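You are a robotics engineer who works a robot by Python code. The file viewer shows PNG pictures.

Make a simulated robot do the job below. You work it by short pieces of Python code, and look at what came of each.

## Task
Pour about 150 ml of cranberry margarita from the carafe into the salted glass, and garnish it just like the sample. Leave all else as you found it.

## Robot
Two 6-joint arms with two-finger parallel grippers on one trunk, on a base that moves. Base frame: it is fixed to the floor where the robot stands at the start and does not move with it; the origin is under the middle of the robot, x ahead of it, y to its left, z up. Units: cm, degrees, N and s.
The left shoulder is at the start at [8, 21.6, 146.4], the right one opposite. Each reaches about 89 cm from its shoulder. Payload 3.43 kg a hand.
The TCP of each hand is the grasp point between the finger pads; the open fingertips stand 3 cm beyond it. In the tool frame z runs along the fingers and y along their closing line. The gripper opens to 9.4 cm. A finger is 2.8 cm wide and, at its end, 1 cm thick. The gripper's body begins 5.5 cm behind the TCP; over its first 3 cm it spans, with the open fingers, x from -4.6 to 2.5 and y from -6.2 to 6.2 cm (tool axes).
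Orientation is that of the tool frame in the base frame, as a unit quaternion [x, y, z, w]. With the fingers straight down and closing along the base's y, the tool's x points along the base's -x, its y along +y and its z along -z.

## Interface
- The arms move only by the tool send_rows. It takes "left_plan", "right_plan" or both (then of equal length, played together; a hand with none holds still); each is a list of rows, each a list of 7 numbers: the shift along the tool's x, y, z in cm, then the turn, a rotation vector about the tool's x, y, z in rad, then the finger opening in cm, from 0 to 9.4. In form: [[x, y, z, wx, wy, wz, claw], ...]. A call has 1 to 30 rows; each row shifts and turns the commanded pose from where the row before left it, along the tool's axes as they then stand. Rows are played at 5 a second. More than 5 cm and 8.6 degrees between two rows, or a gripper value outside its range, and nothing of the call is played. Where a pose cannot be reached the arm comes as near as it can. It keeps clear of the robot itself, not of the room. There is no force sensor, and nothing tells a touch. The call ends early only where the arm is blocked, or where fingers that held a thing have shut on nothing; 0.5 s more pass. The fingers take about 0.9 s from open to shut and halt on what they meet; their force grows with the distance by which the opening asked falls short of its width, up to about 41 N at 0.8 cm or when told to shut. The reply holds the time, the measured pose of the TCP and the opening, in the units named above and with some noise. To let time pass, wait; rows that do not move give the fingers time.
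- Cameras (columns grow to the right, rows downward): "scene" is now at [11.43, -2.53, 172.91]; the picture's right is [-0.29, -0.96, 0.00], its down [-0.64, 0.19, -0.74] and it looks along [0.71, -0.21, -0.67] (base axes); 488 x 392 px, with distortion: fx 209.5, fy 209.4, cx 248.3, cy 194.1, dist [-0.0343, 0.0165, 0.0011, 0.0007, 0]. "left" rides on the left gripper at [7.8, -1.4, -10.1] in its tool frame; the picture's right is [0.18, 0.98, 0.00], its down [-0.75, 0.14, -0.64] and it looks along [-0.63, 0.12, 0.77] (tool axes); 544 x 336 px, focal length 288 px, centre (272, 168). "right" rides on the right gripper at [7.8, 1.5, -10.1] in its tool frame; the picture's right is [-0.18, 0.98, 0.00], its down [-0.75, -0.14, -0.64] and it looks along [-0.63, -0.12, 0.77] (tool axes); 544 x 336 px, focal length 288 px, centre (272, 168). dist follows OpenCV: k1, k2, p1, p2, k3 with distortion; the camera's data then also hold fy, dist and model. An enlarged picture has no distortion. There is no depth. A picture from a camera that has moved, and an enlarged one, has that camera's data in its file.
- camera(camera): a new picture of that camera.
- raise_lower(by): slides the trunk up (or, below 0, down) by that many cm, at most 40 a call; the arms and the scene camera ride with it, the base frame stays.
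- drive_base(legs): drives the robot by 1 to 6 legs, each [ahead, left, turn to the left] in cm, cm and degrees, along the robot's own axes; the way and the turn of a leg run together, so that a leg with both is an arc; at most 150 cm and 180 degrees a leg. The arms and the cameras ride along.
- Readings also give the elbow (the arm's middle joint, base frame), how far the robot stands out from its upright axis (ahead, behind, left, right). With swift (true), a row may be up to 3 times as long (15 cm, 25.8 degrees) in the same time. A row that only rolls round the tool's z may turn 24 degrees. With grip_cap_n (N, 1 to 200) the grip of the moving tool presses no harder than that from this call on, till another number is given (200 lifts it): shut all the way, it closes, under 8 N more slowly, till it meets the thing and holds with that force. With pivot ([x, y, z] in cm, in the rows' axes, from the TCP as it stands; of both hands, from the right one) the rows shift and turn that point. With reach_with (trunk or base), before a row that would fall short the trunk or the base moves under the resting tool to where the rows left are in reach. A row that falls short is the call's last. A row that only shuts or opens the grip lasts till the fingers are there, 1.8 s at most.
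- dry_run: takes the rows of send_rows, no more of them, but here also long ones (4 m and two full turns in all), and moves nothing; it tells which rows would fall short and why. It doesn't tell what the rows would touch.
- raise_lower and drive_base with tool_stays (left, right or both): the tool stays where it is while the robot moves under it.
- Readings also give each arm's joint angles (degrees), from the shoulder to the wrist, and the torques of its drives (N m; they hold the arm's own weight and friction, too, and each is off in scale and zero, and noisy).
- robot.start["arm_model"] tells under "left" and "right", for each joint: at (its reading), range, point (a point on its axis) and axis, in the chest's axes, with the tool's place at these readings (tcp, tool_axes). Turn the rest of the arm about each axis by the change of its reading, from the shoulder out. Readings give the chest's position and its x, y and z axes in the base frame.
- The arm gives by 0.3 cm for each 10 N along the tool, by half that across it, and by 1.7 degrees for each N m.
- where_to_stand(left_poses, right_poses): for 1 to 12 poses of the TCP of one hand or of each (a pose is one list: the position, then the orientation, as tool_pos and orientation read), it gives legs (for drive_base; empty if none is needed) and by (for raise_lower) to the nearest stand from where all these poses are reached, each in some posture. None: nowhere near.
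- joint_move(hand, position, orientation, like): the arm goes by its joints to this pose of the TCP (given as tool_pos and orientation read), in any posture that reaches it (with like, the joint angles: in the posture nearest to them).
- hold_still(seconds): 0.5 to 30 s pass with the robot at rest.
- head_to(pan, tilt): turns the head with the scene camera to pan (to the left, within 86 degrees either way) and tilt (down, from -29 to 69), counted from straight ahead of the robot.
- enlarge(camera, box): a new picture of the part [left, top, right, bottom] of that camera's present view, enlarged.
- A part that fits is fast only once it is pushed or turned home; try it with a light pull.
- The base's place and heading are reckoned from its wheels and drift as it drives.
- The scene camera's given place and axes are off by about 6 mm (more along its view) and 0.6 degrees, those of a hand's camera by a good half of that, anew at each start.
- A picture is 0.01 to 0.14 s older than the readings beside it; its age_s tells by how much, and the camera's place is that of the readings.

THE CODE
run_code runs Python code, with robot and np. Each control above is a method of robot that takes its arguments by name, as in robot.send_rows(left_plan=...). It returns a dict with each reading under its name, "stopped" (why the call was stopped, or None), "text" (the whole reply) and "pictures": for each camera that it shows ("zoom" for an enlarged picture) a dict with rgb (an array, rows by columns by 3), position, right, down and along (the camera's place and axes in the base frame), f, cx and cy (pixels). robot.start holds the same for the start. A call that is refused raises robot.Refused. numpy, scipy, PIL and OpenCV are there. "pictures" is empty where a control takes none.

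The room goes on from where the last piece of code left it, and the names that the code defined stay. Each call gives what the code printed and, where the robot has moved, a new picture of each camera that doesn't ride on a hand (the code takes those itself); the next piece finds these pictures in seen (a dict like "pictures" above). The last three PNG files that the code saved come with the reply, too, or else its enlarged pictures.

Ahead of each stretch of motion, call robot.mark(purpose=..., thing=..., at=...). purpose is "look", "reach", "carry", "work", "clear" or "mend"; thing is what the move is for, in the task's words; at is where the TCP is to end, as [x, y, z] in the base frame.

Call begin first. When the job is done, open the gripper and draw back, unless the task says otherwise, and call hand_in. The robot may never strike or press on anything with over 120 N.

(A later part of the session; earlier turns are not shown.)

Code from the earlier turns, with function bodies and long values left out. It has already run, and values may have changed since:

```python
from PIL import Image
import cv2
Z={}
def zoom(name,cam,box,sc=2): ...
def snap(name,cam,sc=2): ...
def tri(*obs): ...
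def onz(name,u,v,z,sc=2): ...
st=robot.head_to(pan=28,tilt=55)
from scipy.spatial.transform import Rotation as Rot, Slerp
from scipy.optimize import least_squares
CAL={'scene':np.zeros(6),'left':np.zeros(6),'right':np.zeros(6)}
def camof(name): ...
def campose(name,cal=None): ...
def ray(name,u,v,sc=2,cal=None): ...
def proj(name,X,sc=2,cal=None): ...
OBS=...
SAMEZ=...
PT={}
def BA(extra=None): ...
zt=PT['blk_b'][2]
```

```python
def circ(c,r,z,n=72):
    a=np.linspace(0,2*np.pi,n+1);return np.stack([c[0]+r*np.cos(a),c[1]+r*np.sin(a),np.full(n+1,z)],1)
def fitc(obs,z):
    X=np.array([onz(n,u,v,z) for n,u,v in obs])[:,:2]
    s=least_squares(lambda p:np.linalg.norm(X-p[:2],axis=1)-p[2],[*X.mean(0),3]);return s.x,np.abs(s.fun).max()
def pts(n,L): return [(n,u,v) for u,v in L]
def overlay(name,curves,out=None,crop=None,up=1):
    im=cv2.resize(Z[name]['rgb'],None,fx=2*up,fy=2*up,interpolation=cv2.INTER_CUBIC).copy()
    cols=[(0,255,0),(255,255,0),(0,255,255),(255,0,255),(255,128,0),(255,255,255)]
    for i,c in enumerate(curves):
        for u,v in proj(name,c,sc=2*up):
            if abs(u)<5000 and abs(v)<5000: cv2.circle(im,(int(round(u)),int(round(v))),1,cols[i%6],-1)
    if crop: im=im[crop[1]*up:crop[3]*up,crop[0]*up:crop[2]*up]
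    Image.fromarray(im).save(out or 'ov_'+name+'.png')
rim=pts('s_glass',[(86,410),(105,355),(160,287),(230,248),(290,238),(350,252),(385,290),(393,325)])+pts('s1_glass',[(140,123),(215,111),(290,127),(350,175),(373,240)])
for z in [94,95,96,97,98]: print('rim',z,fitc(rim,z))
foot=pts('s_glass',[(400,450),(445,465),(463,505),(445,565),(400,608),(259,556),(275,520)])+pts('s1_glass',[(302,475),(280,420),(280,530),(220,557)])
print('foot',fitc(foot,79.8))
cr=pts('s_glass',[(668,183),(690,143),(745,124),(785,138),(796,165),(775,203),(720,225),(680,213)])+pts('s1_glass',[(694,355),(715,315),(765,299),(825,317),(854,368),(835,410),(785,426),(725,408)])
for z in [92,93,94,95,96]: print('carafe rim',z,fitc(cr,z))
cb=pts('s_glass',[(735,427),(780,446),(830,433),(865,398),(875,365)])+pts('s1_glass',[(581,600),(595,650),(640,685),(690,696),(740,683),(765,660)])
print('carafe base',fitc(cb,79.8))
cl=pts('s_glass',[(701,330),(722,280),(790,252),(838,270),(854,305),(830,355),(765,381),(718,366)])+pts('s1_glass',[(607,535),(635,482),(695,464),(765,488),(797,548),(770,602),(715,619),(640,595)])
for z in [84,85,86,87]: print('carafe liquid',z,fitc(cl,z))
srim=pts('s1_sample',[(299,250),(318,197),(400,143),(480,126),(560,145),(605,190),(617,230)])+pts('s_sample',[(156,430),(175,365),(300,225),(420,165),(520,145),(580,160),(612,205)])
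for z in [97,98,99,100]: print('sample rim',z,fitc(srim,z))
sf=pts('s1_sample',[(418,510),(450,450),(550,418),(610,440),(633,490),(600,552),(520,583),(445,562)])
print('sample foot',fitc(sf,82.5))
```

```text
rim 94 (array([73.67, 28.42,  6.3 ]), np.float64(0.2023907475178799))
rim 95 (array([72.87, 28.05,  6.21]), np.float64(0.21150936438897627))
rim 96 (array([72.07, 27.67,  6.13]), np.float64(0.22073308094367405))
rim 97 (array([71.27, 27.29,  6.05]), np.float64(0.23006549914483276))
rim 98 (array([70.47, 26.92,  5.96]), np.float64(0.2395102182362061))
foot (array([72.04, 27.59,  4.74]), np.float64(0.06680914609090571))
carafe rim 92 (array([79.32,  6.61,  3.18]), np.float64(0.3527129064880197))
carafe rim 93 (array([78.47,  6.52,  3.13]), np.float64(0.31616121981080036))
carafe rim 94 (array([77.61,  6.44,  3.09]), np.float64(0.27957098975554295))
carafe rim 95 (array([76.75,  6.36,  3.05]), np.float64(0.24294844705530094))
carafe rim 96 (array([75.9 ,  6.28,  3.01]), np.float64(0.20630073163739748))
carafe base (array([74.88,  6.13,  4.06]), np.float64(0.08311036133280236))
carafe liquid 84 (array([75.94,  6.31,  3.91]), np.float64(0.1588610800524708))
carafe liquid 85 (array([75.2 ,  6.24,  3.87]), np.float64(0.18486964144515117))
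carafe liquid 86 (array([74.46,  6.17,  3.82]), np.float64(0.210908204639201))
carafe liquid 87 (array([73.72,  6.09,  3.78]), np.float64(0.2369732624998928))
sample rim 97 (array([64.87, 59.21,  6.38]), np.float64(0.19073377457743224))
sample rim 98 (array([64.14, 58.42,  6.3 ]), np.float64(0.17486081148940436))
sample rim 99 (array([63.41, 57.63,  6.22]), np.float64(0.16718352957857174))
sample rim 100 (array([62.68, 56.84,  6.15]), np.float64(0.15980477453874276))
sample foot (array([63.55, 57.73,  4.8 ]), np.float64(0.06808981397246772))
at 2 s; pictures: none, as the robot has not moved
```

```python
AM=robot.start['arm_model']
def fk(h,q,chest):
    m=AM[h];R=np.eye(3);t=np.zeros(3);P=[]
    for i in range(7):
        a=np.array(m['axis'][i]);p=np.array(m['point'][i]);P.append(R@p+t)
        if np.linalg.norm(a)<.5: continue
        Ri=Rot.from_rotvec(a/np.linalg.norm(a)*np.radians(q[i]-m['at'][i])).as_matrix()
        t=t+R@(p-Ri@p);R=R@Ri
    c,C=chest
    return C@(R@np.array(m['tcp'])+t)+c, C@R@np.array(m['tool_axes']).T, np.array(P)@C.T+c
IDX=[0,1,3,4,5,6]
def ik(h,p,R,chest,q0):
    m=AM[h];lo=np.array(m['range'])[IDX,0];hi=np.array(m['range'])[IDX,1]
    def full(x): q=np.zeros(7);q[IDX]=x;return q
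    def f(x):
        a,B,_=fk(h,full(x),chest);return np.r_[a-p,20*Rot.from_matrix(B@R.T).as_rotvec()]
    s=least_squares(f,np.clip(np.array(q0,float)[IDX],lo+.01,hi-.01),bounds=(lo,hi),xtol=1e-6,ftol=1e-6)
    return full(s.x),np.linalg.norm(s.fun)
def Rz(a): return Rot.from_euler('z',a,degrees=True).as_matrix()
def Rax(ax,a): return Rot.from_rotvec(np.array(ax)/np.linalg.norm(ax)*np.radians(a)).as_matrix()
def hv(a): return np.array([np.cos(np.radians(a)),np.sin(np.radians(a)),0])
def tool(head,pitch,roll=0):
    # pitch: below horizontal; roll 0: camera under/behind, 180: camera on top
    z=hv(head)*np.cos(np.radians(pitch))+np.array([0,0,-np.sin(np.radians(pitch))]);y=hv(head+90);x=np.cross(y,z)
    return np.stack([x,y,z],1)@Rz(roll)
def chest_of(s): return np.array(s['chest position']),np.array(s['chest axes']).T
for z in [10,20,30,40]: print('base front',z,onz('S0',520,752,z),onz('S0',440,775,z),onz('S1',400,598,z),onz('S1',470,605,z))
print('leg foot',onz('S1',530,589,0),onz('S0',445,719,0))
for dx,dz in [(0,-20),(7,-10),(7,-14)]:
  ch=(np.array([-.07+dx,-.11,146.45+dz]),np.eye(3));print('stand',dx,dz)
  for hd,pt_ in [(45,20),(45,30),(35,25)]:
    for q0 in ([-15,30,0,40,90,-50,90],[-15,30,0,40,-90,-50,-90],[-15,30,0,40,90,50,90],[-15,30,0,40,-90,50,-90],[-15,30,0,40,90,-50,-90],[-15,30,0,40,-90,50,90]):
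        q,e=ik('right',np.array([74.9,6.1,85.5]),tool(hd,pt_,180),ch,q0)
        if e<.1: print(hd,pt_,q,round(e,2))
```

```text
base front 10 [ 24.42 -16.34  10.  ] [26.54  7.43 10.  ] [14.44 40.92 10.  ] [23.9 18.3 10. ]
base front 20 [ 23.62 -15.52  20.  ] [25.61  6.79 20.  ] [14.16 38.58 20.  ] [23.04 17.36 20.  ]
base front 30 [ 22.82 -14.69  30.  ] [24.68  6.16 30.  ] [13.88 36.24 30.  ] [22.17 16.43 30.  ]
base front 40 [ 22.02 -13.87  40.  ] [23.75  5.52 40.  ] [13.6 33.9 40. ] [21.31 15.49 40.  ]
leg foot [39.91  2.    0.  ] [40.39  3.66  0.  ]
stand 0 -20
45 20 [-14.86  35.19   0.    49.75  60.29 -32.9  112.98] 0.0
45 20 [ -14.85   35.19    0.     49.78 -119.72   32.93  -67.01] 0.0
45 20 [-14.86  35.19   0.    49.75  60.29 -32.9  112.98] 0.0
45 20 [ -14.85   35.19    0.     49.78 -119.72   32.93  -67.01] 0.0
45 20 [-14.86  35.19   0.    49.75  60.29 -32.9  112.98] 0.0
45 20 [-14.86  35.19   0.    49.75  60.29 -32.9  112.98] 0.0
45 30 [-15.63  37.11   0.    52.23  40.83 -40.51 130.98] 0.0
45 30 [ -15.62   37.1     0.     52.27 -139.17   40.54  -49.01] 0.0
45 30 [-15.63  37.11   0.    52.23  40.83 -40.51 130.98] 0.0
45 30 [ -15.62   37.1     0.     52.27 -139.17   40.54  -49.01] 0.0
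45 30 [-15.63  37.11   0.    52.23  40.83 -40.51 130.98] 0.0
35 25 [-18.3   32.92   0.    56.71  31.97 -29.45 144.26] 0.0
35 25 [ -18.3    32.91    0.     56.75 -148.03   29.49  -35.74] 0.0
35 25 [-18.3   32.92   0.    56.71  31.97 -29.45 144.26] 0.0
35 25 [ -18.3    32.91    0.     56.75 -148.03   29.49  -35.74] 0.0
35 25 [-18.3   32.92   0.    56.71  31.97 -29.45 144.26] 0.0
stand 7 -10
45 20 [-16.99  26.18   0.    46.34  80.09 -26.61  90.74] 0.0
45 20 [-16.97  26.17   0.    46.35 -99.92  26.64 -89.25] 0.0
45 20 [-16.99  26.18   0.    46.34  80.09 -26.61  90.74] 0.0
45 20 [-16.97  26.17   0.    46.35 -99.92  26.64 -89.25] 0.0
45 20 [-16.99  26.18   0.    46.34  80.09 -26.61  90.74] 0.0
45 20 [-16.99  26.18   0.    46.34  80.09 -26.61  90.74] 0.0
45 30 [-17.8   26.4    0.    52.19  49.52 -31.36 120.58] 0.0
45 30 [ -17.79   26.39    0.     52.22 -130.49   31.39  -59.41] 0.0
45 30 [-17.8   26.4    0.    52.19  49.52 -31.36 120.58] 0.0
45 30 [ -17.79   26.39    0.     52.22 -130.49   31.39  -59.41] 0.0
45 30 [-17.8   26.4    0.    52.19  49.52 -31.36 120.58] 0.0
45 30 [-17.8   26.4    0.    52.19  49.52 -31.36 120.58] 0.0
35 25 [-20.93  23.3    0.    54.18  44.74 -18.23 130.69] 0.0
35 25 [ -20.92   23.3     0.     54.21 -135.27   18.26  -49.3 ] 0.0
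35 25 [-20.93  23.3    0.    54.18  44.74 -18.23 130.69] 0.0
35 25 [ -20.92   23.3     0.     54.21 -135.27   18.26  -49.3 ] 0.0
35 25 [-20.93  23.3    0.    54.18  44.74 -18.23 130.69] 0.0
35 25 [-20.93  23.3    0.    54.18  44.74 -18.23 130.69] 0.0
stand 7 -14
45 20 [-16.98  22.95   0.    59.14  63.02 -29.68 110.06] 0.0
45 20 [ -16.97   22.95    0.     59.16 -116.99   29.71  -69.93] 0.0
45 20 [-16.98  22.95   0.    59.14  63.02 -29.68 110.06] 0.0
45 20 [ -16.97   22.95    0.     59.16 -116.99   29.71  -69.93] 0.0
45 20 [-16.98  22.95   0.    59.14  63.02 -29.68 110.06] 0.0
45 20 [-16.98  22.95   0.    59.14  63.02 -29.68 110.06] 0.0
45 30 [-17.8   24.29   0.    62.96  40.55 -37.5  131.42] 0.0
45 30 [ -17.79   24.28    0.     62.99 -139.45   37.54  -48.57] 0.0
45 30 [-17.8   24.29   0.    62.96  40.55 -37.5  131.42] 0.0
45 30 [ -17.79   24.28    0.     62.99 -139.45   37.54  -48.57] 0.0
45 30 [-17.8   24.29   0.    62.96  40.55 -37.5  131.42] 0.0
45 30 [-17.8   24.29   0.    62.96  40.55 -37.5  131.42] 0.0
35 25 [-20.93  21.11   0.    65.02  31.29 -25.09 145.12] 0.0
35 25 [-20.93  21.11   0.    65.02  31.29 -25.09 145.12] 0.0
35 25 [ -20.92   21.1     0.     65.05 -148.71   25.12  -34.87] 0.0
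35 25 [-20.93  21.11   0.    65.02  31.29 -25.09 145.12] 0.0
35 25 [-20.93  21.11   0.    65.02  31.29 -25.09 145.12] 0.0
at 2 s; pictures: none, as the robot has not moved
```

```python
G=np.array([72.05,27.65,96.0]);C=np.array([74.9,6.15,79.55])
ch=(np.array([6.93,-.11,134.45]),np.eye(3))
HD,PI=45,15
Rg=tool(HD,PI,180);pg=C+[0,0,5.8]-Rg[:,2]*0.8
q,e=ik('right',pg,Rg,ch,[-17,25,0,50,-100,27,-89]);print('grasp',pg,q,e)
qp,e=ik('right',pg-Rg[:,2]*10,Rg,ch,q);print('pre',qp,e)
q0=np.array(st['right_joint angles'])
for t in np.linspace(0,1,9):
    a,B,P=fk('right',q0+(qp-q0)*t,ch);print('  jm',a,B[:,2],P[5])
lip0=C+[0,0,17.7]+hv(HD+90)*2.95
def pourpose(lip,phi,th):
    Rw=Rax(hv(phi+90),th)@Rz(phi-(HD+90));return lip+Rw@(pg-lip0),Rw@Rg
for phi in [135,125,115]:
    qq=q
    for th,back,h in [(0,14,106),(30,9,106),(55,4,103),(70,2,99.5),(80,1.5,98),(95,1.5,98)]:
        lip=G-hv(phi)*back;lip[2]=h
        a,B=pourpose(lip,phi,th);qq,e=ik('right',a,B,ch,qq);print(phi,th,a,qq,round(e,2),fk('right',qq,ch)[2][5])
ch2=(np.array([6.93,-.11,146.45]),np.eye(3));ql=np.array(st['left_joint angles'])
for n,p,hd in [('lemon',[54.8,15.6,88],-14.5),('lemon up',[54.8,15.6,97],-14.5),('lemon over',[73.5,33.5,105],-104.5),('lemon set',[73.5,33.5,99.5],-104.5),('bottle',[54.6,3.5,89],-14.5),('bottle up',[54.6,3.5,98],-14.5),('bottle over',[70,19.7,106],-104.5),('bottle set',[70,19.7,100],-104.5),('sk',[47.3,10.9,83.5],-104.5),('sk up',[47.3,10.9,93],-104.5),('sk set',[72,27.6,98.3],-14.5)]:
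    print(n,*ik('left',np.array(p),tool(hd,90),ch2,ql))
print('park',*ik('left',np.array([55.4,35.1,101]),tool(-20,45),ch,ql))
zoom('s1_rh','scene',[310,215,400,295])
```

```text
grasp [74.35  5.6  85.56] [-16.28  23.05   0.    52.11 -94.1   27.74 -93.44] 4.519450734716838e-13
pre [  -9.47    6.27    0.     80.66 -111.08   36.99  -74.71] 1.2866100272012574e-13
  jm [ 50.02 -16.18  88.15] [ 0.  0. -1.] [ 49.98 -16.18 108.65]
  jm [ 56.82 -20.01  87.61] [ 0.29 -0.2  -0.94] [ 50.84 -16.   106.8 ]
  jm [ 62.78 -23.48  89.55] [ 0.55 -0.37 -0.75] [ 51.59 -15.83 104.92]
  jm [ 67.63 -24.93  93.18] [ 0.75 -0.45 -0.48] [ 52.21 -15.68 103.02]
  jm [ 71.22 -23.36  96.99] [ 0.9  -0.38 -0.2 ] [ 52.72 -15.55 101.1 ]
  jm [ 73.32 -18.83  99.27] [ 0.99 -0.17  0.  ] [ 53.1  -15.44  99.18]
  jm [ 73.6  -12.41  98.66] [0.99 0.14 0.07] [ 53.36 -15.35  97.26]
  jm [71.72 -5.91 94.72] [ 0.89  0.46 -0.03] [ 53.5  -15.28  95.34]
  jm [67.52 -1.23 88.15] [ 0.68  0.68 -0.26] [ 53.52 -15.23  93.45]
135 0 [83.49 15.12 94.31] [ -22.73   53.69    0.     12.48  -71.43   22.48 -116.09] 0.24 [69.27  1.11 99.78]
135 30 [83.81 14.8  97.35] [ -24.66   43.43    0.     37.33 -107.75   13.02 -105.57] 0.0 [ 67.93   2.67 101.94]
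135 55 [82.3  16.31 98.71] [ -28.26   39.66    0.     44.   -117.31    4.86 -119.17] 0.0 [ 65.23   5.38 101.75]
135 70 [81.4  17.21 98.27] [ -30.62   39.01    0.     42.53 -164.     -3.06  -86.62] 0.43 [ 63.58   7.12 100.3 ]
135 80 [81.07 17.54 98.87] [ -31.17   38.82    0.     42.23 -164.     -6.29  -96.19] 0.31 [63.16  7.51 99.95]
135 95 [ 80.62  17.99 101.96] [ -31.59   37.35    0.     47.8  -164.     -6.29 -110.77] 0.08 [ 62.83   7.79 101.53]
125 0 [81.14 13.32 94.31] [ -25.3    35.99    0.     46.7  -129.81   12.24  -52.07] 0.0 [64.92  1.96 99.61]
125 30 [81.4  12.95 97.35] [ -26.6    34.28    0.     53.35 -164.     10.3   -46.77] 0.8 [ 64.13   2.96 101.59]
125 55 [80.18 14.7  98.71] [ -28.47   33.71    0.     52.53 -164.      2.63  -71.14] 2.53 [ 62.93   4.37 100.59]
125 70 [79.45 15.74 98.27] [ -33.54   33.74    0.     51.54  -87.83  -12.63 -161.71] 0.0 [ 60.36   8.47 100.08]
125 80 [79.18 16.13 98.87] [ -34.29   33.85    0.     50.81 -100.57  -14.3  -158.78] 0.0 [59.96  9.05 99.79]
125 95 [ 78.81  16.65 101.96] [ -35.01   33.2     0.     54.87 -102.74  -15.31 -172.  ] 0.07 [ 59.58   9.62 101.4 ]
115 0 [78.51 11.96 94.31] [ -28.96   28.57    0.     59.43  -16.52  -13.58 -162.89] 0.0 [60.56  3.6  99.61]
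115 30 [78.7  11.55 97.35] [ -31.36   28.43    0.     63.86  -41.97  -20.63 -167.57] 0.0 [ 59.63   5.59 101.94]
115 55 [77.8  13.48 98.71] [ -35.48   29.61    0.     61.58  -66.45  -24.77 -167.98] 0.0 [ 58.02   9.06 101.75]
115 70 [77.26 14.64 98.27] [ -37.5    30.89    0.     56.42  -84.02  -26.67 -164.77] 0.0 [ 57.21  10.79 100.08]
115 80 [77.07 15.06 98.87] [ -38.24   31.36    0.     55.09  -91.16  -27.99 -167.64] 0.0 [56.91 11.43 99.79]
115 95 [ 76.8   15.64 101.96] [ -38.91   32.15    0.     54.86 -102.29  -29.55 -172.  ] 0.88 [ 56.87  12.21 100.4 ]
lemon [ -8.34   7.58   0.    84.52   0.01 -92.1   -6.16] 5.446908536559562e-11
lemon up [  -8.34    8.44    0.     99.63    0.01 -108.08   -6.16] 3.5868106423535415e-14
lemon over [  11.62   44.28    0.     56.65    0.   -100.93 -116.12] 4.142925880814047e-14
lemon set [  11.62   44.45    0.     46.45    0.    -90.9  -116.12] 3.846989143220787e-14
bottle [-24.34  12.88   0.    79.34   0.01 -92.22   9.84] 9.563057500155088e-14
bottle up [ -24.34   13.78    0.     94.31    0.01 -108.09    9.84] 3.2595255914841036e-14
bottle over [  -1.81   35.44    0.     74.6     0.01 -110.04 -102.68] 2.355670961521099e-13
bottle set [  -1.81   33.78    0.     66.6     0.01 -100.39 -102.68] 1.62399655934336e-12
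sk [-18.03  -1.58   0.    87.15   0.01 -85.57 -86.47] 4.650355562721759e-13
sk up [ -18.03   -2.24    0.    104.97    0.01 -102.73  -86.47] 1.1810354768992492e-13
sk set [  6.15  38.59   0.    55.08   0.   -93.68 -20.65] 3.1871343694668697e-14
park [ 34.71   3.05   0.   125.77  35.57 -97.18 -39.87] 1.6099306525366793e-13
s1_rh {'position': array([  9.69,   3.54, 171.08]), 'right': array([ 0.47, -0.88, -0.  ]), 'down': array([-0.72, -0.38, -0.57]), 'along': array([ 0.51,  0.27, -0.82]), 'f': 1008.6, 'cx': -275.0, 'cy': -100.7, 'age_s': 0.028} (392, 488, 3)
at 2 s; pictures: s1_rh.png
```

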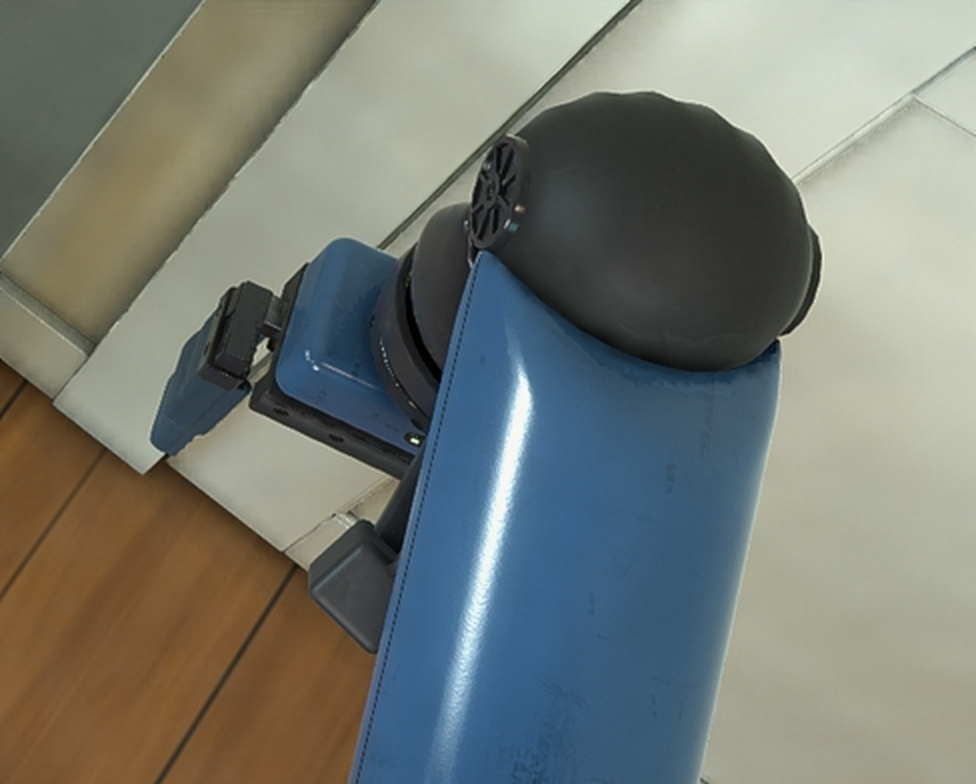

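```python
for zc in [124.5,120.5]:
  ch=(np.array([6.93,-.11,zc]),np.eye(3));print('chest',zc)
  HD,PI=42,15
  Rg=tool(HD,PI,180);pg=C+[0,0,5.8]-Rg[:,2]*0.8;lip0=C+[0,0,17.7]+hv(HD+90)*2.95
  q,e=ik('right',pg,Rg,ch,[-17,25,0,50,45,-38,130]);print('grasp',pg,q,round(e,2),fk('right',q,ch)[2][3])
  qp,e=ik('right',pg-Rg[:,2]*10,Rg,ch,q);print('pre',qp,round(e,2))
  for phi in [125,115]:
    qq=q
    for th,back,h,ph in [(0,17,102,132),(30,10,106,(132+phi)/2),(55,4,103,phi),(70,2,99.5,phi),(80,1.5,98,phi),(95,1.5,98,phi)]:
        lip=G-hv(phi if th>50 else 105)*back;lip[2]=h
        a,B=pourpose(lip,ph,th);qq,e=ik('right',a,B,ch,qq);P_=fk('right',qq,ch)[2];print(phi,th,a,qq,round(e,2),P_[5],P_[3])
  for p,hd,pi in [([55.4,35.1,101],-20,45),([56,35,99],-20,35),([57,34,97],-15,30)]:
    q,e=ik('left',np.array(p),tool(hd,pi),ch,ql);print('park',q,round(e,2),fk('left',q,ch)[2][[3,5]])
```

```text
chest 124.5
grasp [74.33  5.63 85.56] [-17.47  18.31   0.    77.59  49.06 -32.06 128.93] 0.0 [ 29.12 -17.21  91.28]
pre [-11.45   4.72   0.   100.45  46.39 -42.68 133.66] 0.0
125 0 [77.85  8.52 90.31] [-19.37  26.     0.    74.29  41.91 -33.81 137.13] 0.0 [63.13 -4.73 95.62] [ 33.03 -15.31  93.57]
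125 30 [79.26 10.93 97.35] [-25.35  29.52   0.    80.01   9.93 -32.94 139.54] 0.0 [ 62.11   0.69 101.94] [ 33.95 -12.66  94.81]
125 55 [80.18 14.7  98.71] [-31.54  33.56   0.    72.77 -20.18 -26.39 143.63] 0.0 [ 61.46   6.91 101.75] [34.61 -9.59 96.37]
125 70 [79.45 15.74 98.27] [-33.54  32.96   0.    70.78 -34.59 -22.65 142.99] 0.0 [ 60.36   8.47 100.08] [33.93 -9.07 96.13]
125 80 [79.18 16.13 98.87] [-34.29  32.87   0.    70.41 -42.34 -21.13 140.68] 0.0 [59.96  9.05 99.79] [33.73 -8.85 96.09]
125 95 [ 78.81  16.65 101.96] [-35.02  33.3    0.    72.75 -46.44 -20.87 129.32] 0.0 [ 59.56   9.62 101.49] [33.73 -8.49 96.26]
115 0 [77.85  8.52 90.31] [-19.37  26.     0.    74.29  41.91 -33.81 137.13] 0.0 [63.13 -4.73 95.62] [ 33.03 -15.31  93.57]
115 30 [78.63 10.56 97.35] [-27.21  28.21   0.    82.2   -2.37 -33.38 151.42] 0.0 [ 60.65   1.85 101.94] [ 33.04 -12.36  94.33]
115 55 [77.8  13.48 98.71] [-35.48  30.64   0.    77.78 -41.85 -35.15 163.87] 0.0 [ 58.02   9.06 101.75] [32.54 -9.11 95.23]
115 70 [77.26 14.64 98.27] [-37.5   30.78   0.    74.51 -54.34 -33.33 161.26] 0.0 [ 57.21  10.79 100.08] [32.14 -8.46 95.28]
115 80 [77.07 15.06 98.87] [-38.24  30.98   0.    73.64 -60.43 -32.65 157.07] 0.0 [56.91 11.43 99.79] [32.05 -8.17 95.36]
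115 95 [ 76.8   15.64 101.96] [-38.96  31.75   0.    75.42 -63.88 -32.56 144.27] 0.0 [ 56.62  12.06 101.49] [32.18 -7.71 95.65]
park [  34.71   14.81    0.    133.48   38.75 -112.75  -27.73] 0.0 [[ 25.46  28.76  90.43]
 [ 41.78  40.06 115.49]]
park [ 37.32   7.42   0.   131.98  44.2  -98.49 -33.64] 0.0 [[ 21.55  26.51  89.06]
 [ 40.22  40.75 110.75]]
park [ 34.51   1.22   0.   131.64  41.33 -85.86 -33.99] 0.0 [[ 18.59  23.99  88.37]
 [ 39.85  38.6  107.24]]
chest 120.5
grasp [74.33  5.63 85.56] [-17.47  18.63   0.    84.29  41.78 -37.01 137.76] 0.0 [ 29.3  -17.15  87.36]
pre [-11.45   6.04   0.   106.17  41.54 -47.75 140.54] 0.0
125 0 [77.85  8.52 90.31] [-19.37  26.85   0.    80.15  36.18 -39.02 144.24] 0.0 [63.13 -4.73 95.62] [ 33.46 -15.16  89.86]
125 30 [79.26 10.93 97.35] [-25.35  31.36   0.    84.33   8.56 -39.02 141.22] 0.0 [ 62.11   0.69 101.94] [ 34.81 -12.25  91.5 ]
125 55 [80.18 14.7  98.71] [-31.54  35.12   0.    77.38 -16.7  -32.25 139.65] 0.0 [ 61.46   6.91 101.75] [35.26 -9.19 93.01]
125 70 [79.45 15.74 98.27] [-33.55  34.25   0.    75.84 -27.66 -28.09 135.34] 0.0 [ 60.36   8.47 100.09] [34.45 -8.72 92.65]
125 80 [79.18 16.13 98.87] [-34.29  34.11   0.    75.55 -33.39 -26.18 130.92] 0.0 [59.96  9.05 99.79] [34.23 -8.5  92.59]
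125 95 [ 78.81  16.65 101.96] [-35.02  34.84   0.    77.41 -36.81 -25.52 118.87] 0.0 [ 59.56   9.62 101.49] [34.35 -8.06 92.89]
115 0 [77.85  8.52 90.31] [-19.37  26.85   0.    80.15  36.18 -39.02 144.24] 0.0 [63.13 -4.73 95.62] [ 33.46 -15.16  89.86]
115 30 [78.63 10.56 97.35] [-27.21  30.13   0.    86.46  -2.05 -39.56 151.02] 0.0 [ 60.65   1.85 101.94] [ 33.93 -11.9   91.03]
115 55 [77.8  13.48 98.71] [-35.48  32.38   0.    82.2  -36.76 -39.93 157.46] 0.0 [ 58.02   9.06 101.75] [33.26 -8.6  91.9 ]
115 70 [77.26 14.64 98.27] [-37.5   32.2    0.    79.41 -47.41 -37.32 152.78] 0.0 [ 57.21  10.79 100.08] [32.71 -8.02 91.83]
115 80 [77.07 15.06 98.87] [-38.24  32.34   0.    78.63 -52.68 -36.16 147.69] 0.0 [56.91 11.43 99.79] [32.59 -7.75 91.88]
115 95 [ 76.8   15.64 101.96] [-38.96  33.39   0.    79.97 -55.96 -35.67 134.72] 0.0 [ 56.62  12.06 101.49] [32.81 -7.2  92.3 ]
park [  35.1    18.89    0.    135.47   41.24 -115.    -23.42] 1.01 [[ 27.37  30.21  87.43]
 [ 41.34  40.03 114.45]]
park [  37.32   12.75    0.    134.67   45.34 -104.2   -27.87] 0.0 [[ 24.14  28.49  85.99]
 [ 40.22  40.75 110.75]]
park [ 34.51   5.96   0.   135.14  41.23 -92.07 -28.55] 0.0 [[ 21.04  25.67  84.86]
 [ 39.85  38.6  107.24]]
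at 2 s; pictures: none, as the robot has not moved
```

```python
BETA=70
def pourpose(lip,phi,th):
    Rw=Rax(hv(phi+90),th)@Rz(phi-(HD+BETA));return lip+Rw@(pg-lip0),Rw@Rg
def segd(p,a,b):
    t=np.clip((p-a)@(b-a)/((b-a)@(b-a)),0,1);return np.linalg.norm(a+t*(b-a)-p)
for zc in [130.5]:
  ch=(np.array([6.93,-.11,zc]),np.eye(3));print('chest',zc)
  HD,PI=44,17
  Rg=tool(HD,PI,180);pg=C+[0,0,5.8]-Rg[:,2]*0.8;lip0=C+[0,0,17.7]+hv(HD+BETA)*2.95
  q,e=ik('right',pg,Rg,ch,[-17,25,0,50,45,-38,130]);print('grasp',pg,q,round(e,2),fk('right',q,ch)[2][3])
  qp,e=ik('right',pg-Rg[:,2]*10,Rg,ch,q);print('pre',qp,round(e,2))
  for t in np.linspace(0,1,7):
    a,B,P_=fk('right',q0+(qp-q0)*t,ch);print('  jm',a,B[:,2],P_[5])
  for phi in [125,120]:
    qq=q
    for th,back,h,ph in [(0,17,102,114),(30,10,106,(114+phi)/2),(55,4,103,phi),(70,2,99.5,phi),(80,1.5,98,phi),(95,1.5,98,phi)]:
        lip=G-hv(phi if th>50 else 105)*back;lip[2]=h
        a,B=pourpose(lip,ph,th);qq,e=ik('right',a,B,ch,qq);P_=fk('right',qq,ch)[2];print(phi,th,a,qq,round(e,2),P_[5],round(segd(PT['cap'],P_[4],P_[5]),1))
  for p,hd,pi in [([55.4,35.1,101],-20,45),([56,35,99],-20,40),([57,34,97],-15,35)]:
    q,e=ik('left',np.array(p),tool(hd,pi),ch,ql);print('park',q,round(e,2),fk('left',q,ch)[2][[3,5]])
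```

```text
chest 130.5
grasp [74.35  5.62 85.58] [-16.8   20.22   0.    65.2   62.89 -29.41 111.89] 0.0 [ 30.22 -17.06  97.79]
pre [-10.37   5.46   0.    90.65  54.65 -40.48 122.  ] 0.0
  jm [ 50.02 -16.18  84.2 ] [ 0.  0. -1.] [ 49.98 -16.18 104.7 ]
  jm [ 53.48 -12.26  83.05] [ 0.13  0.18 -0.98] [ 50.79 -15.9  103.04]
  jm [56.58 -8.29 82.9 ] [ 0.25  0.36 -0.9 ] [ 51.5  -15.62 101.36]
  jm [59.43 -4.79 83.69] [ 0.36  0.52 -0.78] [ 52.12 -15.36  99.66]
  jm [62.15 -2.21 85.16] [ 0.46  0.63 -0.62] [ 52.63 -15.11  97.95]
  jm [64.83 -0.9  86.92] [ 0.57  0.68 -0.45] [ 53.05 -14.87  96.23]
  jm [67.47 -1.02 88.51] [ 0.69  0.66 -0.29] [ 53.37 -14.64  94.5 ]
125 0 [77.1   8.   90.33] [-18.48  25.38   0.    65.8   53.02 -31.05 123.37] 0.0 [63.   -5.61 96.33] 12.0
125 30 [78.25 10.14 97.5 ] [-22.63  29.77   0.    76.12  20.81 -43.27 126.8 ] 0.0 [ 63.6   -1.37 106.05] 14.0
125 55 [80.29 14.62 98.94] [-28.17  36.78   0.    67.32   4.93 -40.08 115.91] 0.0 [ 64.59   4.93 107.87] 13.3
125 70 [79.53 15.72 98.53] [-31.84  35.95   0.    67.   -10.66 -37.64 116.18] 0.0 [ 62.52   7.89 106.88] 12.2
125 80 [79.23 16.14 99.14] [-33.79  35.79   0.    67.11 -20.57 -37.13 115.84] 0.0 [ 61.42   9.46 106.78] 12.2
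125 95 [ 78.83  16.72 102.22] [-36.37  36.2    0.    69.27 -32.91 -38.89 112.24] 0.0 [ 59.97  11.52 108.37] 13.5
120 0 [77.1   8.   90.33] [-18.48  25.38   0.    65.8   53.02 -31.05 123.37] 0.0 [63.   -5.61 96.33] 12.0
120 30 [77.91  9.99 97.5 ] [-23.49  28.79   0.    77.75  16.38 -42.86 131.58] 0.0 [ 62.77  -0.87 106.05] 13.7
120 55 [79.13 13.96 98.94] [-29.8   34.28   0.    71.73  -4.19 -41.95 125.7 ] 0.0 [ 62.64   5.67 107.87] 12.9
120 70 [78.46 15.11 98.53] [-33.56  34.2    0.    70.07 -19.59 -40.63 125.64] 0.0 [ 60.83   8.8  106.88] 12.2
120 80 [78.2  15.56 99.14] [-35.54  34.46   0.    69.44 -28.99 -40.8  124.65] 0.0 [ 59.88  10.45 106.78] 12.3
120 95 [ 77.85  16.17 102.22] [-38.13  35.45   0.    70.6  -40.34 -43.24 119.66] 0.0 [ 58.62  12.64 108.37] 13.9
park [  34.71    7.08    0.    129.42   36.39 -103.4   -35.29] 0.0 [[ 21.6   26.09  95.01]
 [ 41.78  40.06 115.49]]
park [ 35.7    3.26   0.   126.85  39.43 -94.82 -39.35] 0.0 [[ 19.58  24.81  94.55]
 [ 41.24  40.38 112.17]]
park [ 33.16  -1.97   0.   125.76  38.02 -82.23 -38.67] 0.0 [[ 16.96  22.79  94.17]
 [ 40.78  38.35 108.75]]
at 2 s; pictures: none, as the robot has not moved
```

```python
robot.mark(purpose='reach',thing='carafe',at=[74.4,5.6,85.6])
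st=robot.drive_base(legs=[[7,0,0]])
print(st['text'])
zoom('l2_tray','left',[0,0,220,136])
snap('L2','left');snap('R2','right')
```

```text
time_s: 3.0
left_tool_pos: [57.46, 25.58, 101.6]
left_orientation: [0.0, 1.0, 0.0, 0.001]
left_gripper_width: 9.41
left_joint angles: [5.4, 14.0, 0.0, 100.7, 0.0, -114.7, -5.4]
left_joint torques: [-0.06, 9.25, 0.12, 10.02, 0.06, 0.16, 0.12]
left_elbow: [27.18, 22.66, 111.98]
right_tool_pos: [50.24, -15.99, 100.16]
right_orientation: [-0.001, 1.0, 0.0, 0.003]
right_gripper_width: 9.4
right_joint angles: [-8.9, 2.4, 0.0, 112.9, 0.0, -115.2, 8.9]
right_joint torques: [-0.21, 8.7, 0.06, 6.49, 0.03, 0.13, -0.06]
right_elbow: [20.31, -21.11, 110.28]
trunk travel left (down, up): [-79.6, 4.4]
robot x, y, heading: [7.2, -0.12, 0.0]
stands out: [54.9, 37.7, 31.8, 30.4]
chest position: [6.79, 0.0, 146.49]
chest axes: [[1.0, 0.002, 0.0023], [-0.002, 1.0, 0.0], [-0.0023, 0.0, 1.0]]
head pan, tilt: [28.0, 55.0]
l2_tray {'position': array([ 49.77,  24.13, 111.76]), 'right': array([-0.19,  0.98,  0.  ]), 'down': array([0.75, 0.14, 0.64]), 'along': array([ 0.63,  0.12, -0.77]), 'f': 711.5, 'cx': 672.0, 'cy': 415.1, 'age_s': 0.017} (336, 544, 3)
L2 {'position': array([ 49.77,  24.13, 111.76]), 'right': array([-0.19,  0.98,  0.  ]), 'down': array([0.75, 0.14, 0.64]), 'along': array([ 0.63,  0.12, -0.77]), 'f': 288.0, 'cx': 272.0, 'cy': 168.0, 'age_s': 0.017} (336, 544, 3)
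R2 {'position': array([ 42.39, -14.68, 110.21]), 'right': array([0.18, 0.98, 0.  ]), 'down': array([ 0.75, -0.14,  0.65]), 'along': array([ 0.63, -0.12, -0.76]), 'f': 288.0, 'cx': 272.0, 'cy': 168.0, 'age_s': 0.019} (336, 544, 3)
at 3 s; pictures: scene, l2_tray.png, L2.png, R2.png
```

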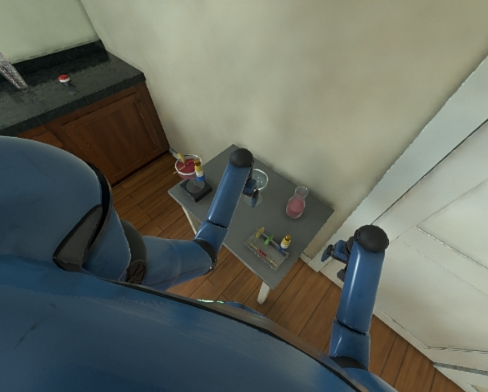

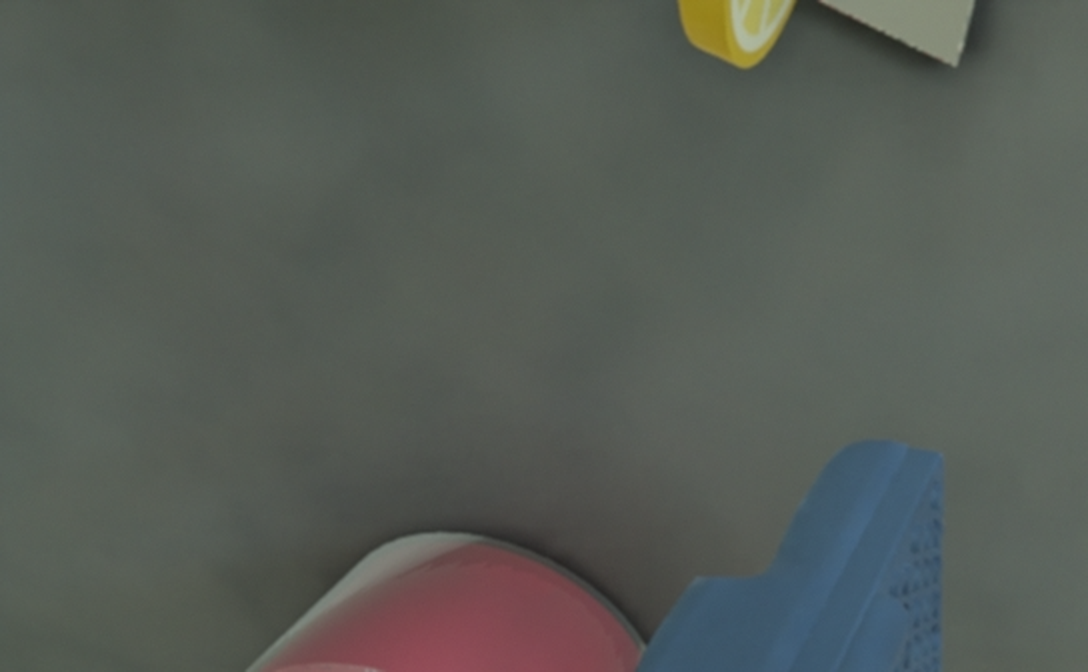

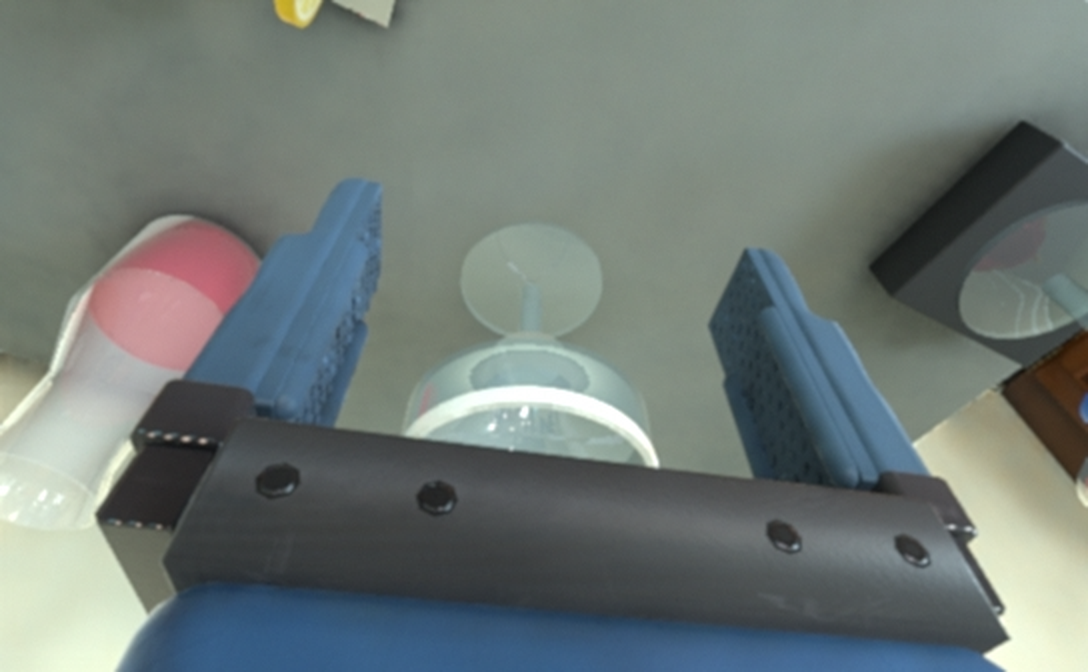

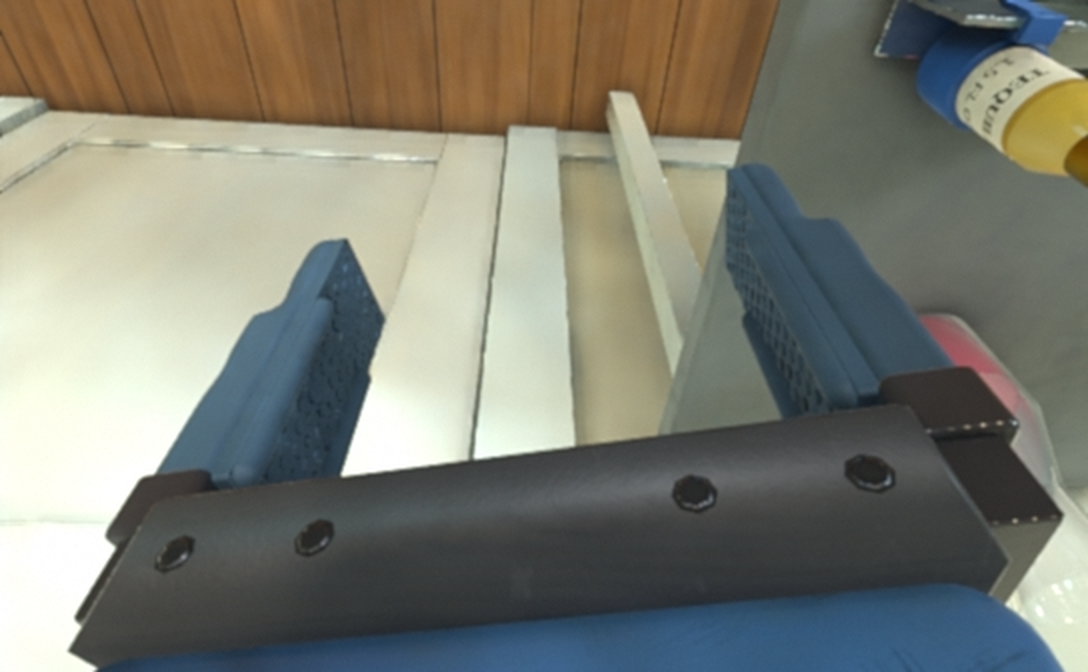

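```python
def pose(h,s=None):
    s=s or st;return np.array(s[h+'_tool_pos'],float),Rot.from_quat(s[h+'_orientation']).as_matrix()
def ortho(R): return Rot.from_matrix(R).as_matrix()
def torows(start,poses):
    p,R=start;rows=[]
    for a,B,c in poses:
        rows.append([*map(float,R.T@(a-p)),*map(float,Rot.from_matrix(R.T@B).as_rotvec()),float(c)]);p,R=a,ortho(B)
    return rows
def ease(n):
    t=np.arange(1,n+1)/n;return 0.35*t+0.65*(3*t**2-2*t**3)
def line(a,b,n,c0,c1=None,tt=None):
    c1=c0 if c1 is None else c1
    S=Slerp([0,1],Rot.from_matrix([a[1],b[1]]))
    return [(a[0]+(b[0]-a[0])*t,S(min(t,1)).as_matrix(),c0+(c1-c0)*t) for t in (ease(n) if tt is None else tt)]
def rowmax(rows):
    r=np.array(rows);return round(np.linalg.norm(r[:,:3],axis=1).max(),2),round(np.degrees(np.linalg.norm(r[:,3:6],axis=1).max()),2)
def rep(h,tgt=None):
    p,R=pose(h);s=f"t={st['time_s']} {h} {p} w={st[h+'_gripper_width']} q={st[h+'_joint angles']} tq={st[h+'_joint torques']} stop={st['stopped']} chest={st['chest position']}"
    if tgt is not None: s+=f" err={p-tgt[0]} {np.degrees(Rot.from_matrix(R@tgt[1].T).as_rotvec())}"
    print(s)
ch=chest_of(st);q0=np.array(st['right_joint angles'])
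pre=(pg-Rg[:,2]*10+[0,0,16],Rg)
qp,e=ik('right',*pre,ch,[-10,5,0,90,55,-40,122]);print(qp,e)
n=26
RP=[(*fk('right',q0+(qp-q0)*t,ch)[:2],9.4) for t in ease(n)]
park=(np.array([56,35,97.5+16]),tool(-20,40))
LP=line(pose('left'),park,n,9.4)
rr=torows(pose('right'),RP);lr=torows(pose('left'),LP);print(rowmax(rr),rowmax(lr))
print(robot.dry_run(left_plan=lr,right_plan=rr)['text'])
```

```text
[-10.07   5.45   0.    90.49  54.86 -40.6  121.79] 2.1956617000646803e-11
(np.float64(1.4), np.float64(7.97)) (np.float64(0.78), np.float64(2.72))
every row is in reach
at 3 s; pictures: scene
```

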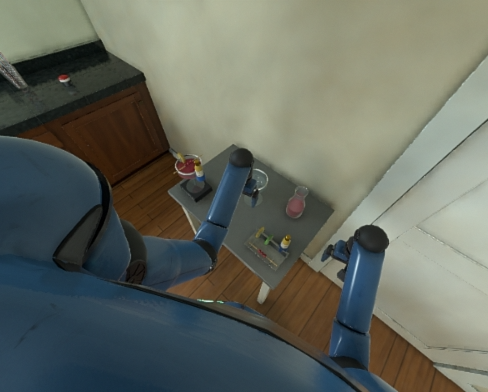

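```python
def zoom(name,cam,box,sc=2,save=True):
    r=robot.enlarge(camera=cam,box=[int(b) for b in box]);p=r['pictures']['zoom'];Z[name]=p
    if save:
        im=Image.fromarray(p['rgb']);im.resize((im.width*sc,im.height*sc),Image.LANCZOS).save(name+'.png')
def snap(name,cam,sc=2,save=True):
    r=robot.camera(camera=cam);p=r['pictures'][cam];Z[name]=p
    if save:
        im=Image.fromarray(p['rgb']);im.resize((im.width*sc,im.height*sc),Image.LANCZOS).save(name+'.png')
def zoomat(name,X,w,save=True):
    cam=camof(name);snap(name[0]+'_tmp',cam,save=False);u,v=proj(name[0]+'_tmp',np.array(X,float),sc=1)[0]
    H,W=Z[name[0]+'_tmp']['rgb'].shape[:2];h=w*H/W
    l=np.clip(u-w/2,0,W-w);t=np.clip(v-h/2,0,H-h);zoom(name,cam,[round(l),round(t),round(l+w),round(t+h)],save=save)
robot.mark(purpose='reach',thing='carafe',at=[74.4,5.6,85.6])
st=robot.send_rows(left_plan=lr,right_plan=rr)
rep('left',park);rep('right',pre)
zoomat('s3_tray',[51,10,84],80,save=False);zoomat('s3_sample',[63,57,93],80,save=False);zoomat('s3_carafe',[75,6,88],80,save=False)
zoomat('s3_glass',[72,27.6,89],80)
snap('L3','left');snap('R3','right')
```

```text
t=9.3 left [ 56.3   35.25 113.42] w=9.41 q=[35.7, 1.8, 0.0, 125.5, 39.2, -92.5, -41.1] tq=[-0.06, 6.54, 0.16, 9.7, 0.88, 0.56, 0.14] stop=None chest=[7.19, 0.08, 146.5] err=[ 0.3   0.25 -0.08] [0.08 0.03 0.21]
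t=9.3 right [ 67.78  -1.14 104.42] w=9.4 q=[-10.1, 5.1, 0.0, 91.2, 54.3, -40.7, 122.7] tq=[0.27, 10.78, 0.12, 7.79, 0.77, 0.59, -0.05] stop=None chest=[7.19, 0.08, 146.5] err=[ 0.31 -0.12 -0.09] [ 0.05  0.3  -0.19]
at 9 s; pictures: scene, s3_glass.png, L3.png, R3.png
```

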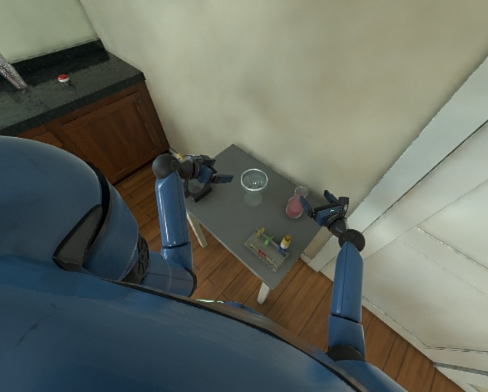

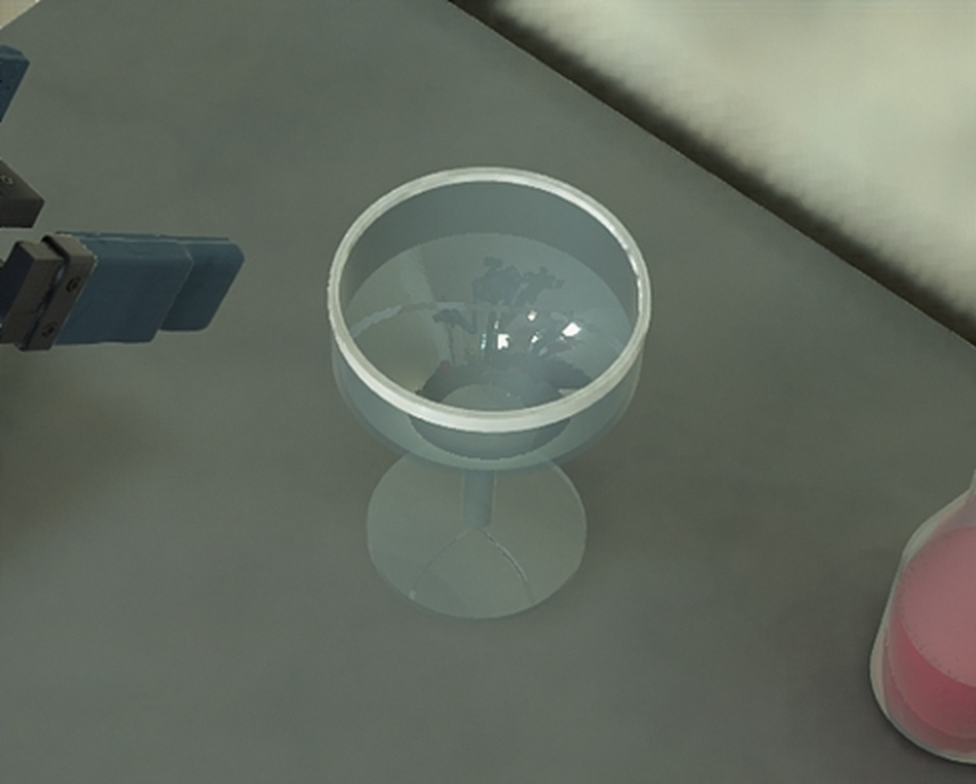

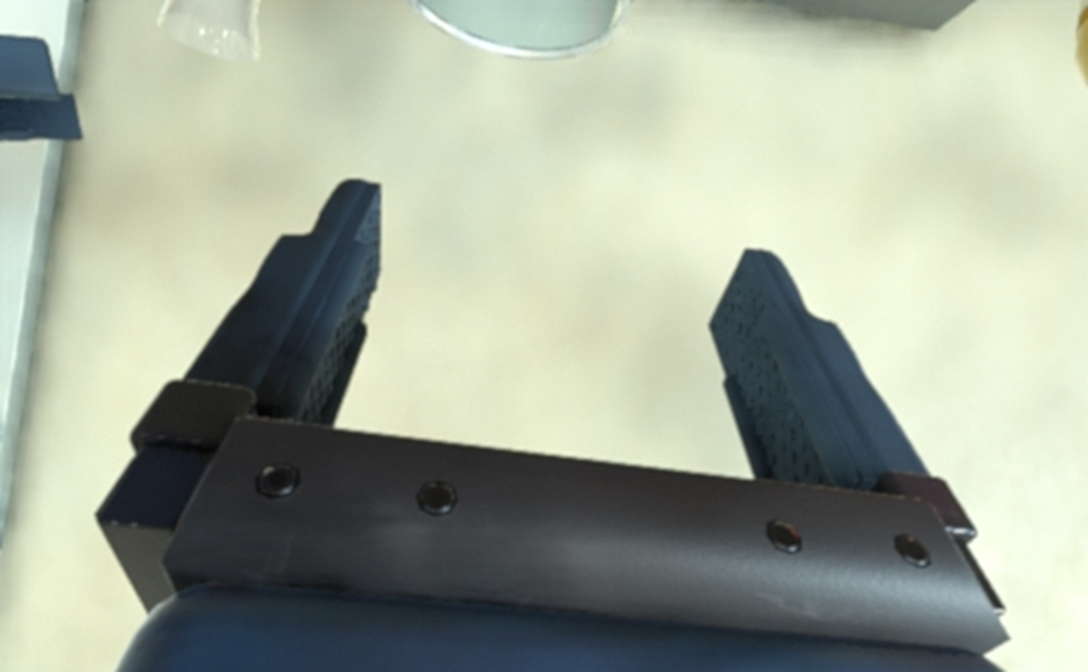

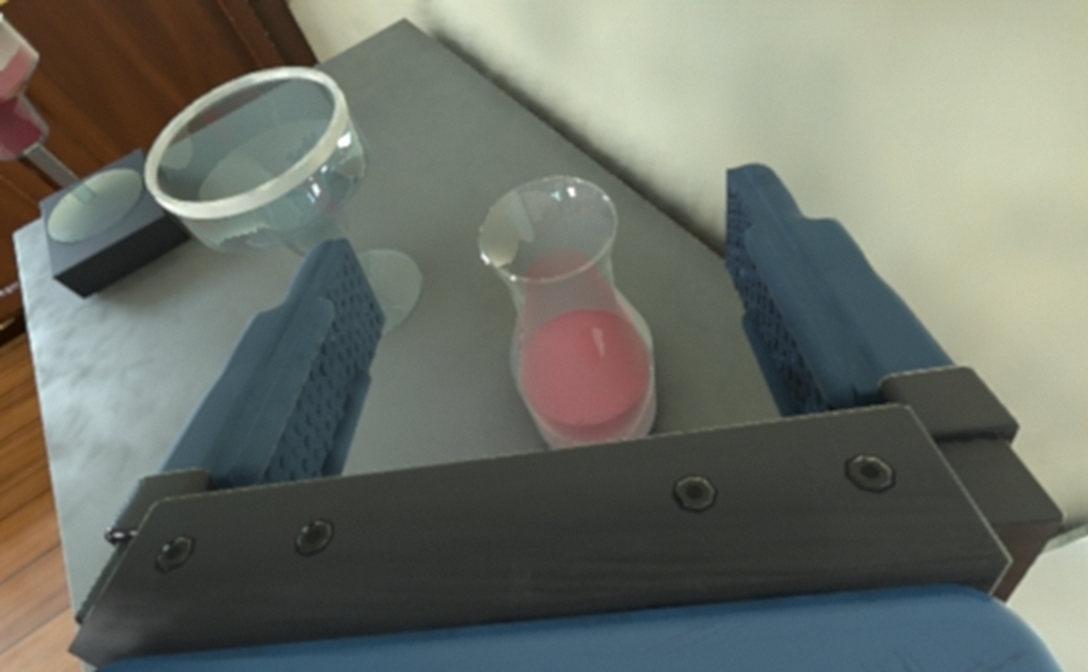

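```python
zoom('r3_glass','right',[40,0,270,170],save=False);zoom('r3_carafe','right',[160,78,410,232],save=False)
zoom('s3_table','scene',[155,135,345,287],save=False)
st=robot.raise_lower(by=-16)
rep('left');rep('right')
zoomat('s4_tray',[51,10,84],95,save=False);zoomat('s4_sample',[63,57,93],95,save=False);zoomat('s4_carafe',[75,6,88],80,save=False)
zoomat('s4_glass',[72,27.6,89],80,save=False)
snap('L4','left');snap('R4','right');zoomat('l4_glass',[72,27.6,92],190)
```

```text
t=11.8 left [56.19 35.17 97.55] w=9.41 q=[35.7, 1.8, 0.0, 125.6, 39.3, -92.6, -41.1] tq=[0.16, 6.14, 0.13, 9.68, 0.87, 0.64, 0.08] stop=None chest=[7.13, -0.04, 130.44]
t=11.8 right [67.58 -1.07 88.52] w=9.4 q=[-10.1, 5.1, 0.0, 91.4, 54.1, -40.8, 122.9] tq=[-0.05, 10.88, 0.25, 7.22, 0.75, 0.68, -0.01] stop=None chest=[7.13, -0.04, 130.44]
at 12 s; pictures: scene, L4.png, R4.png, l4_glass.png
```

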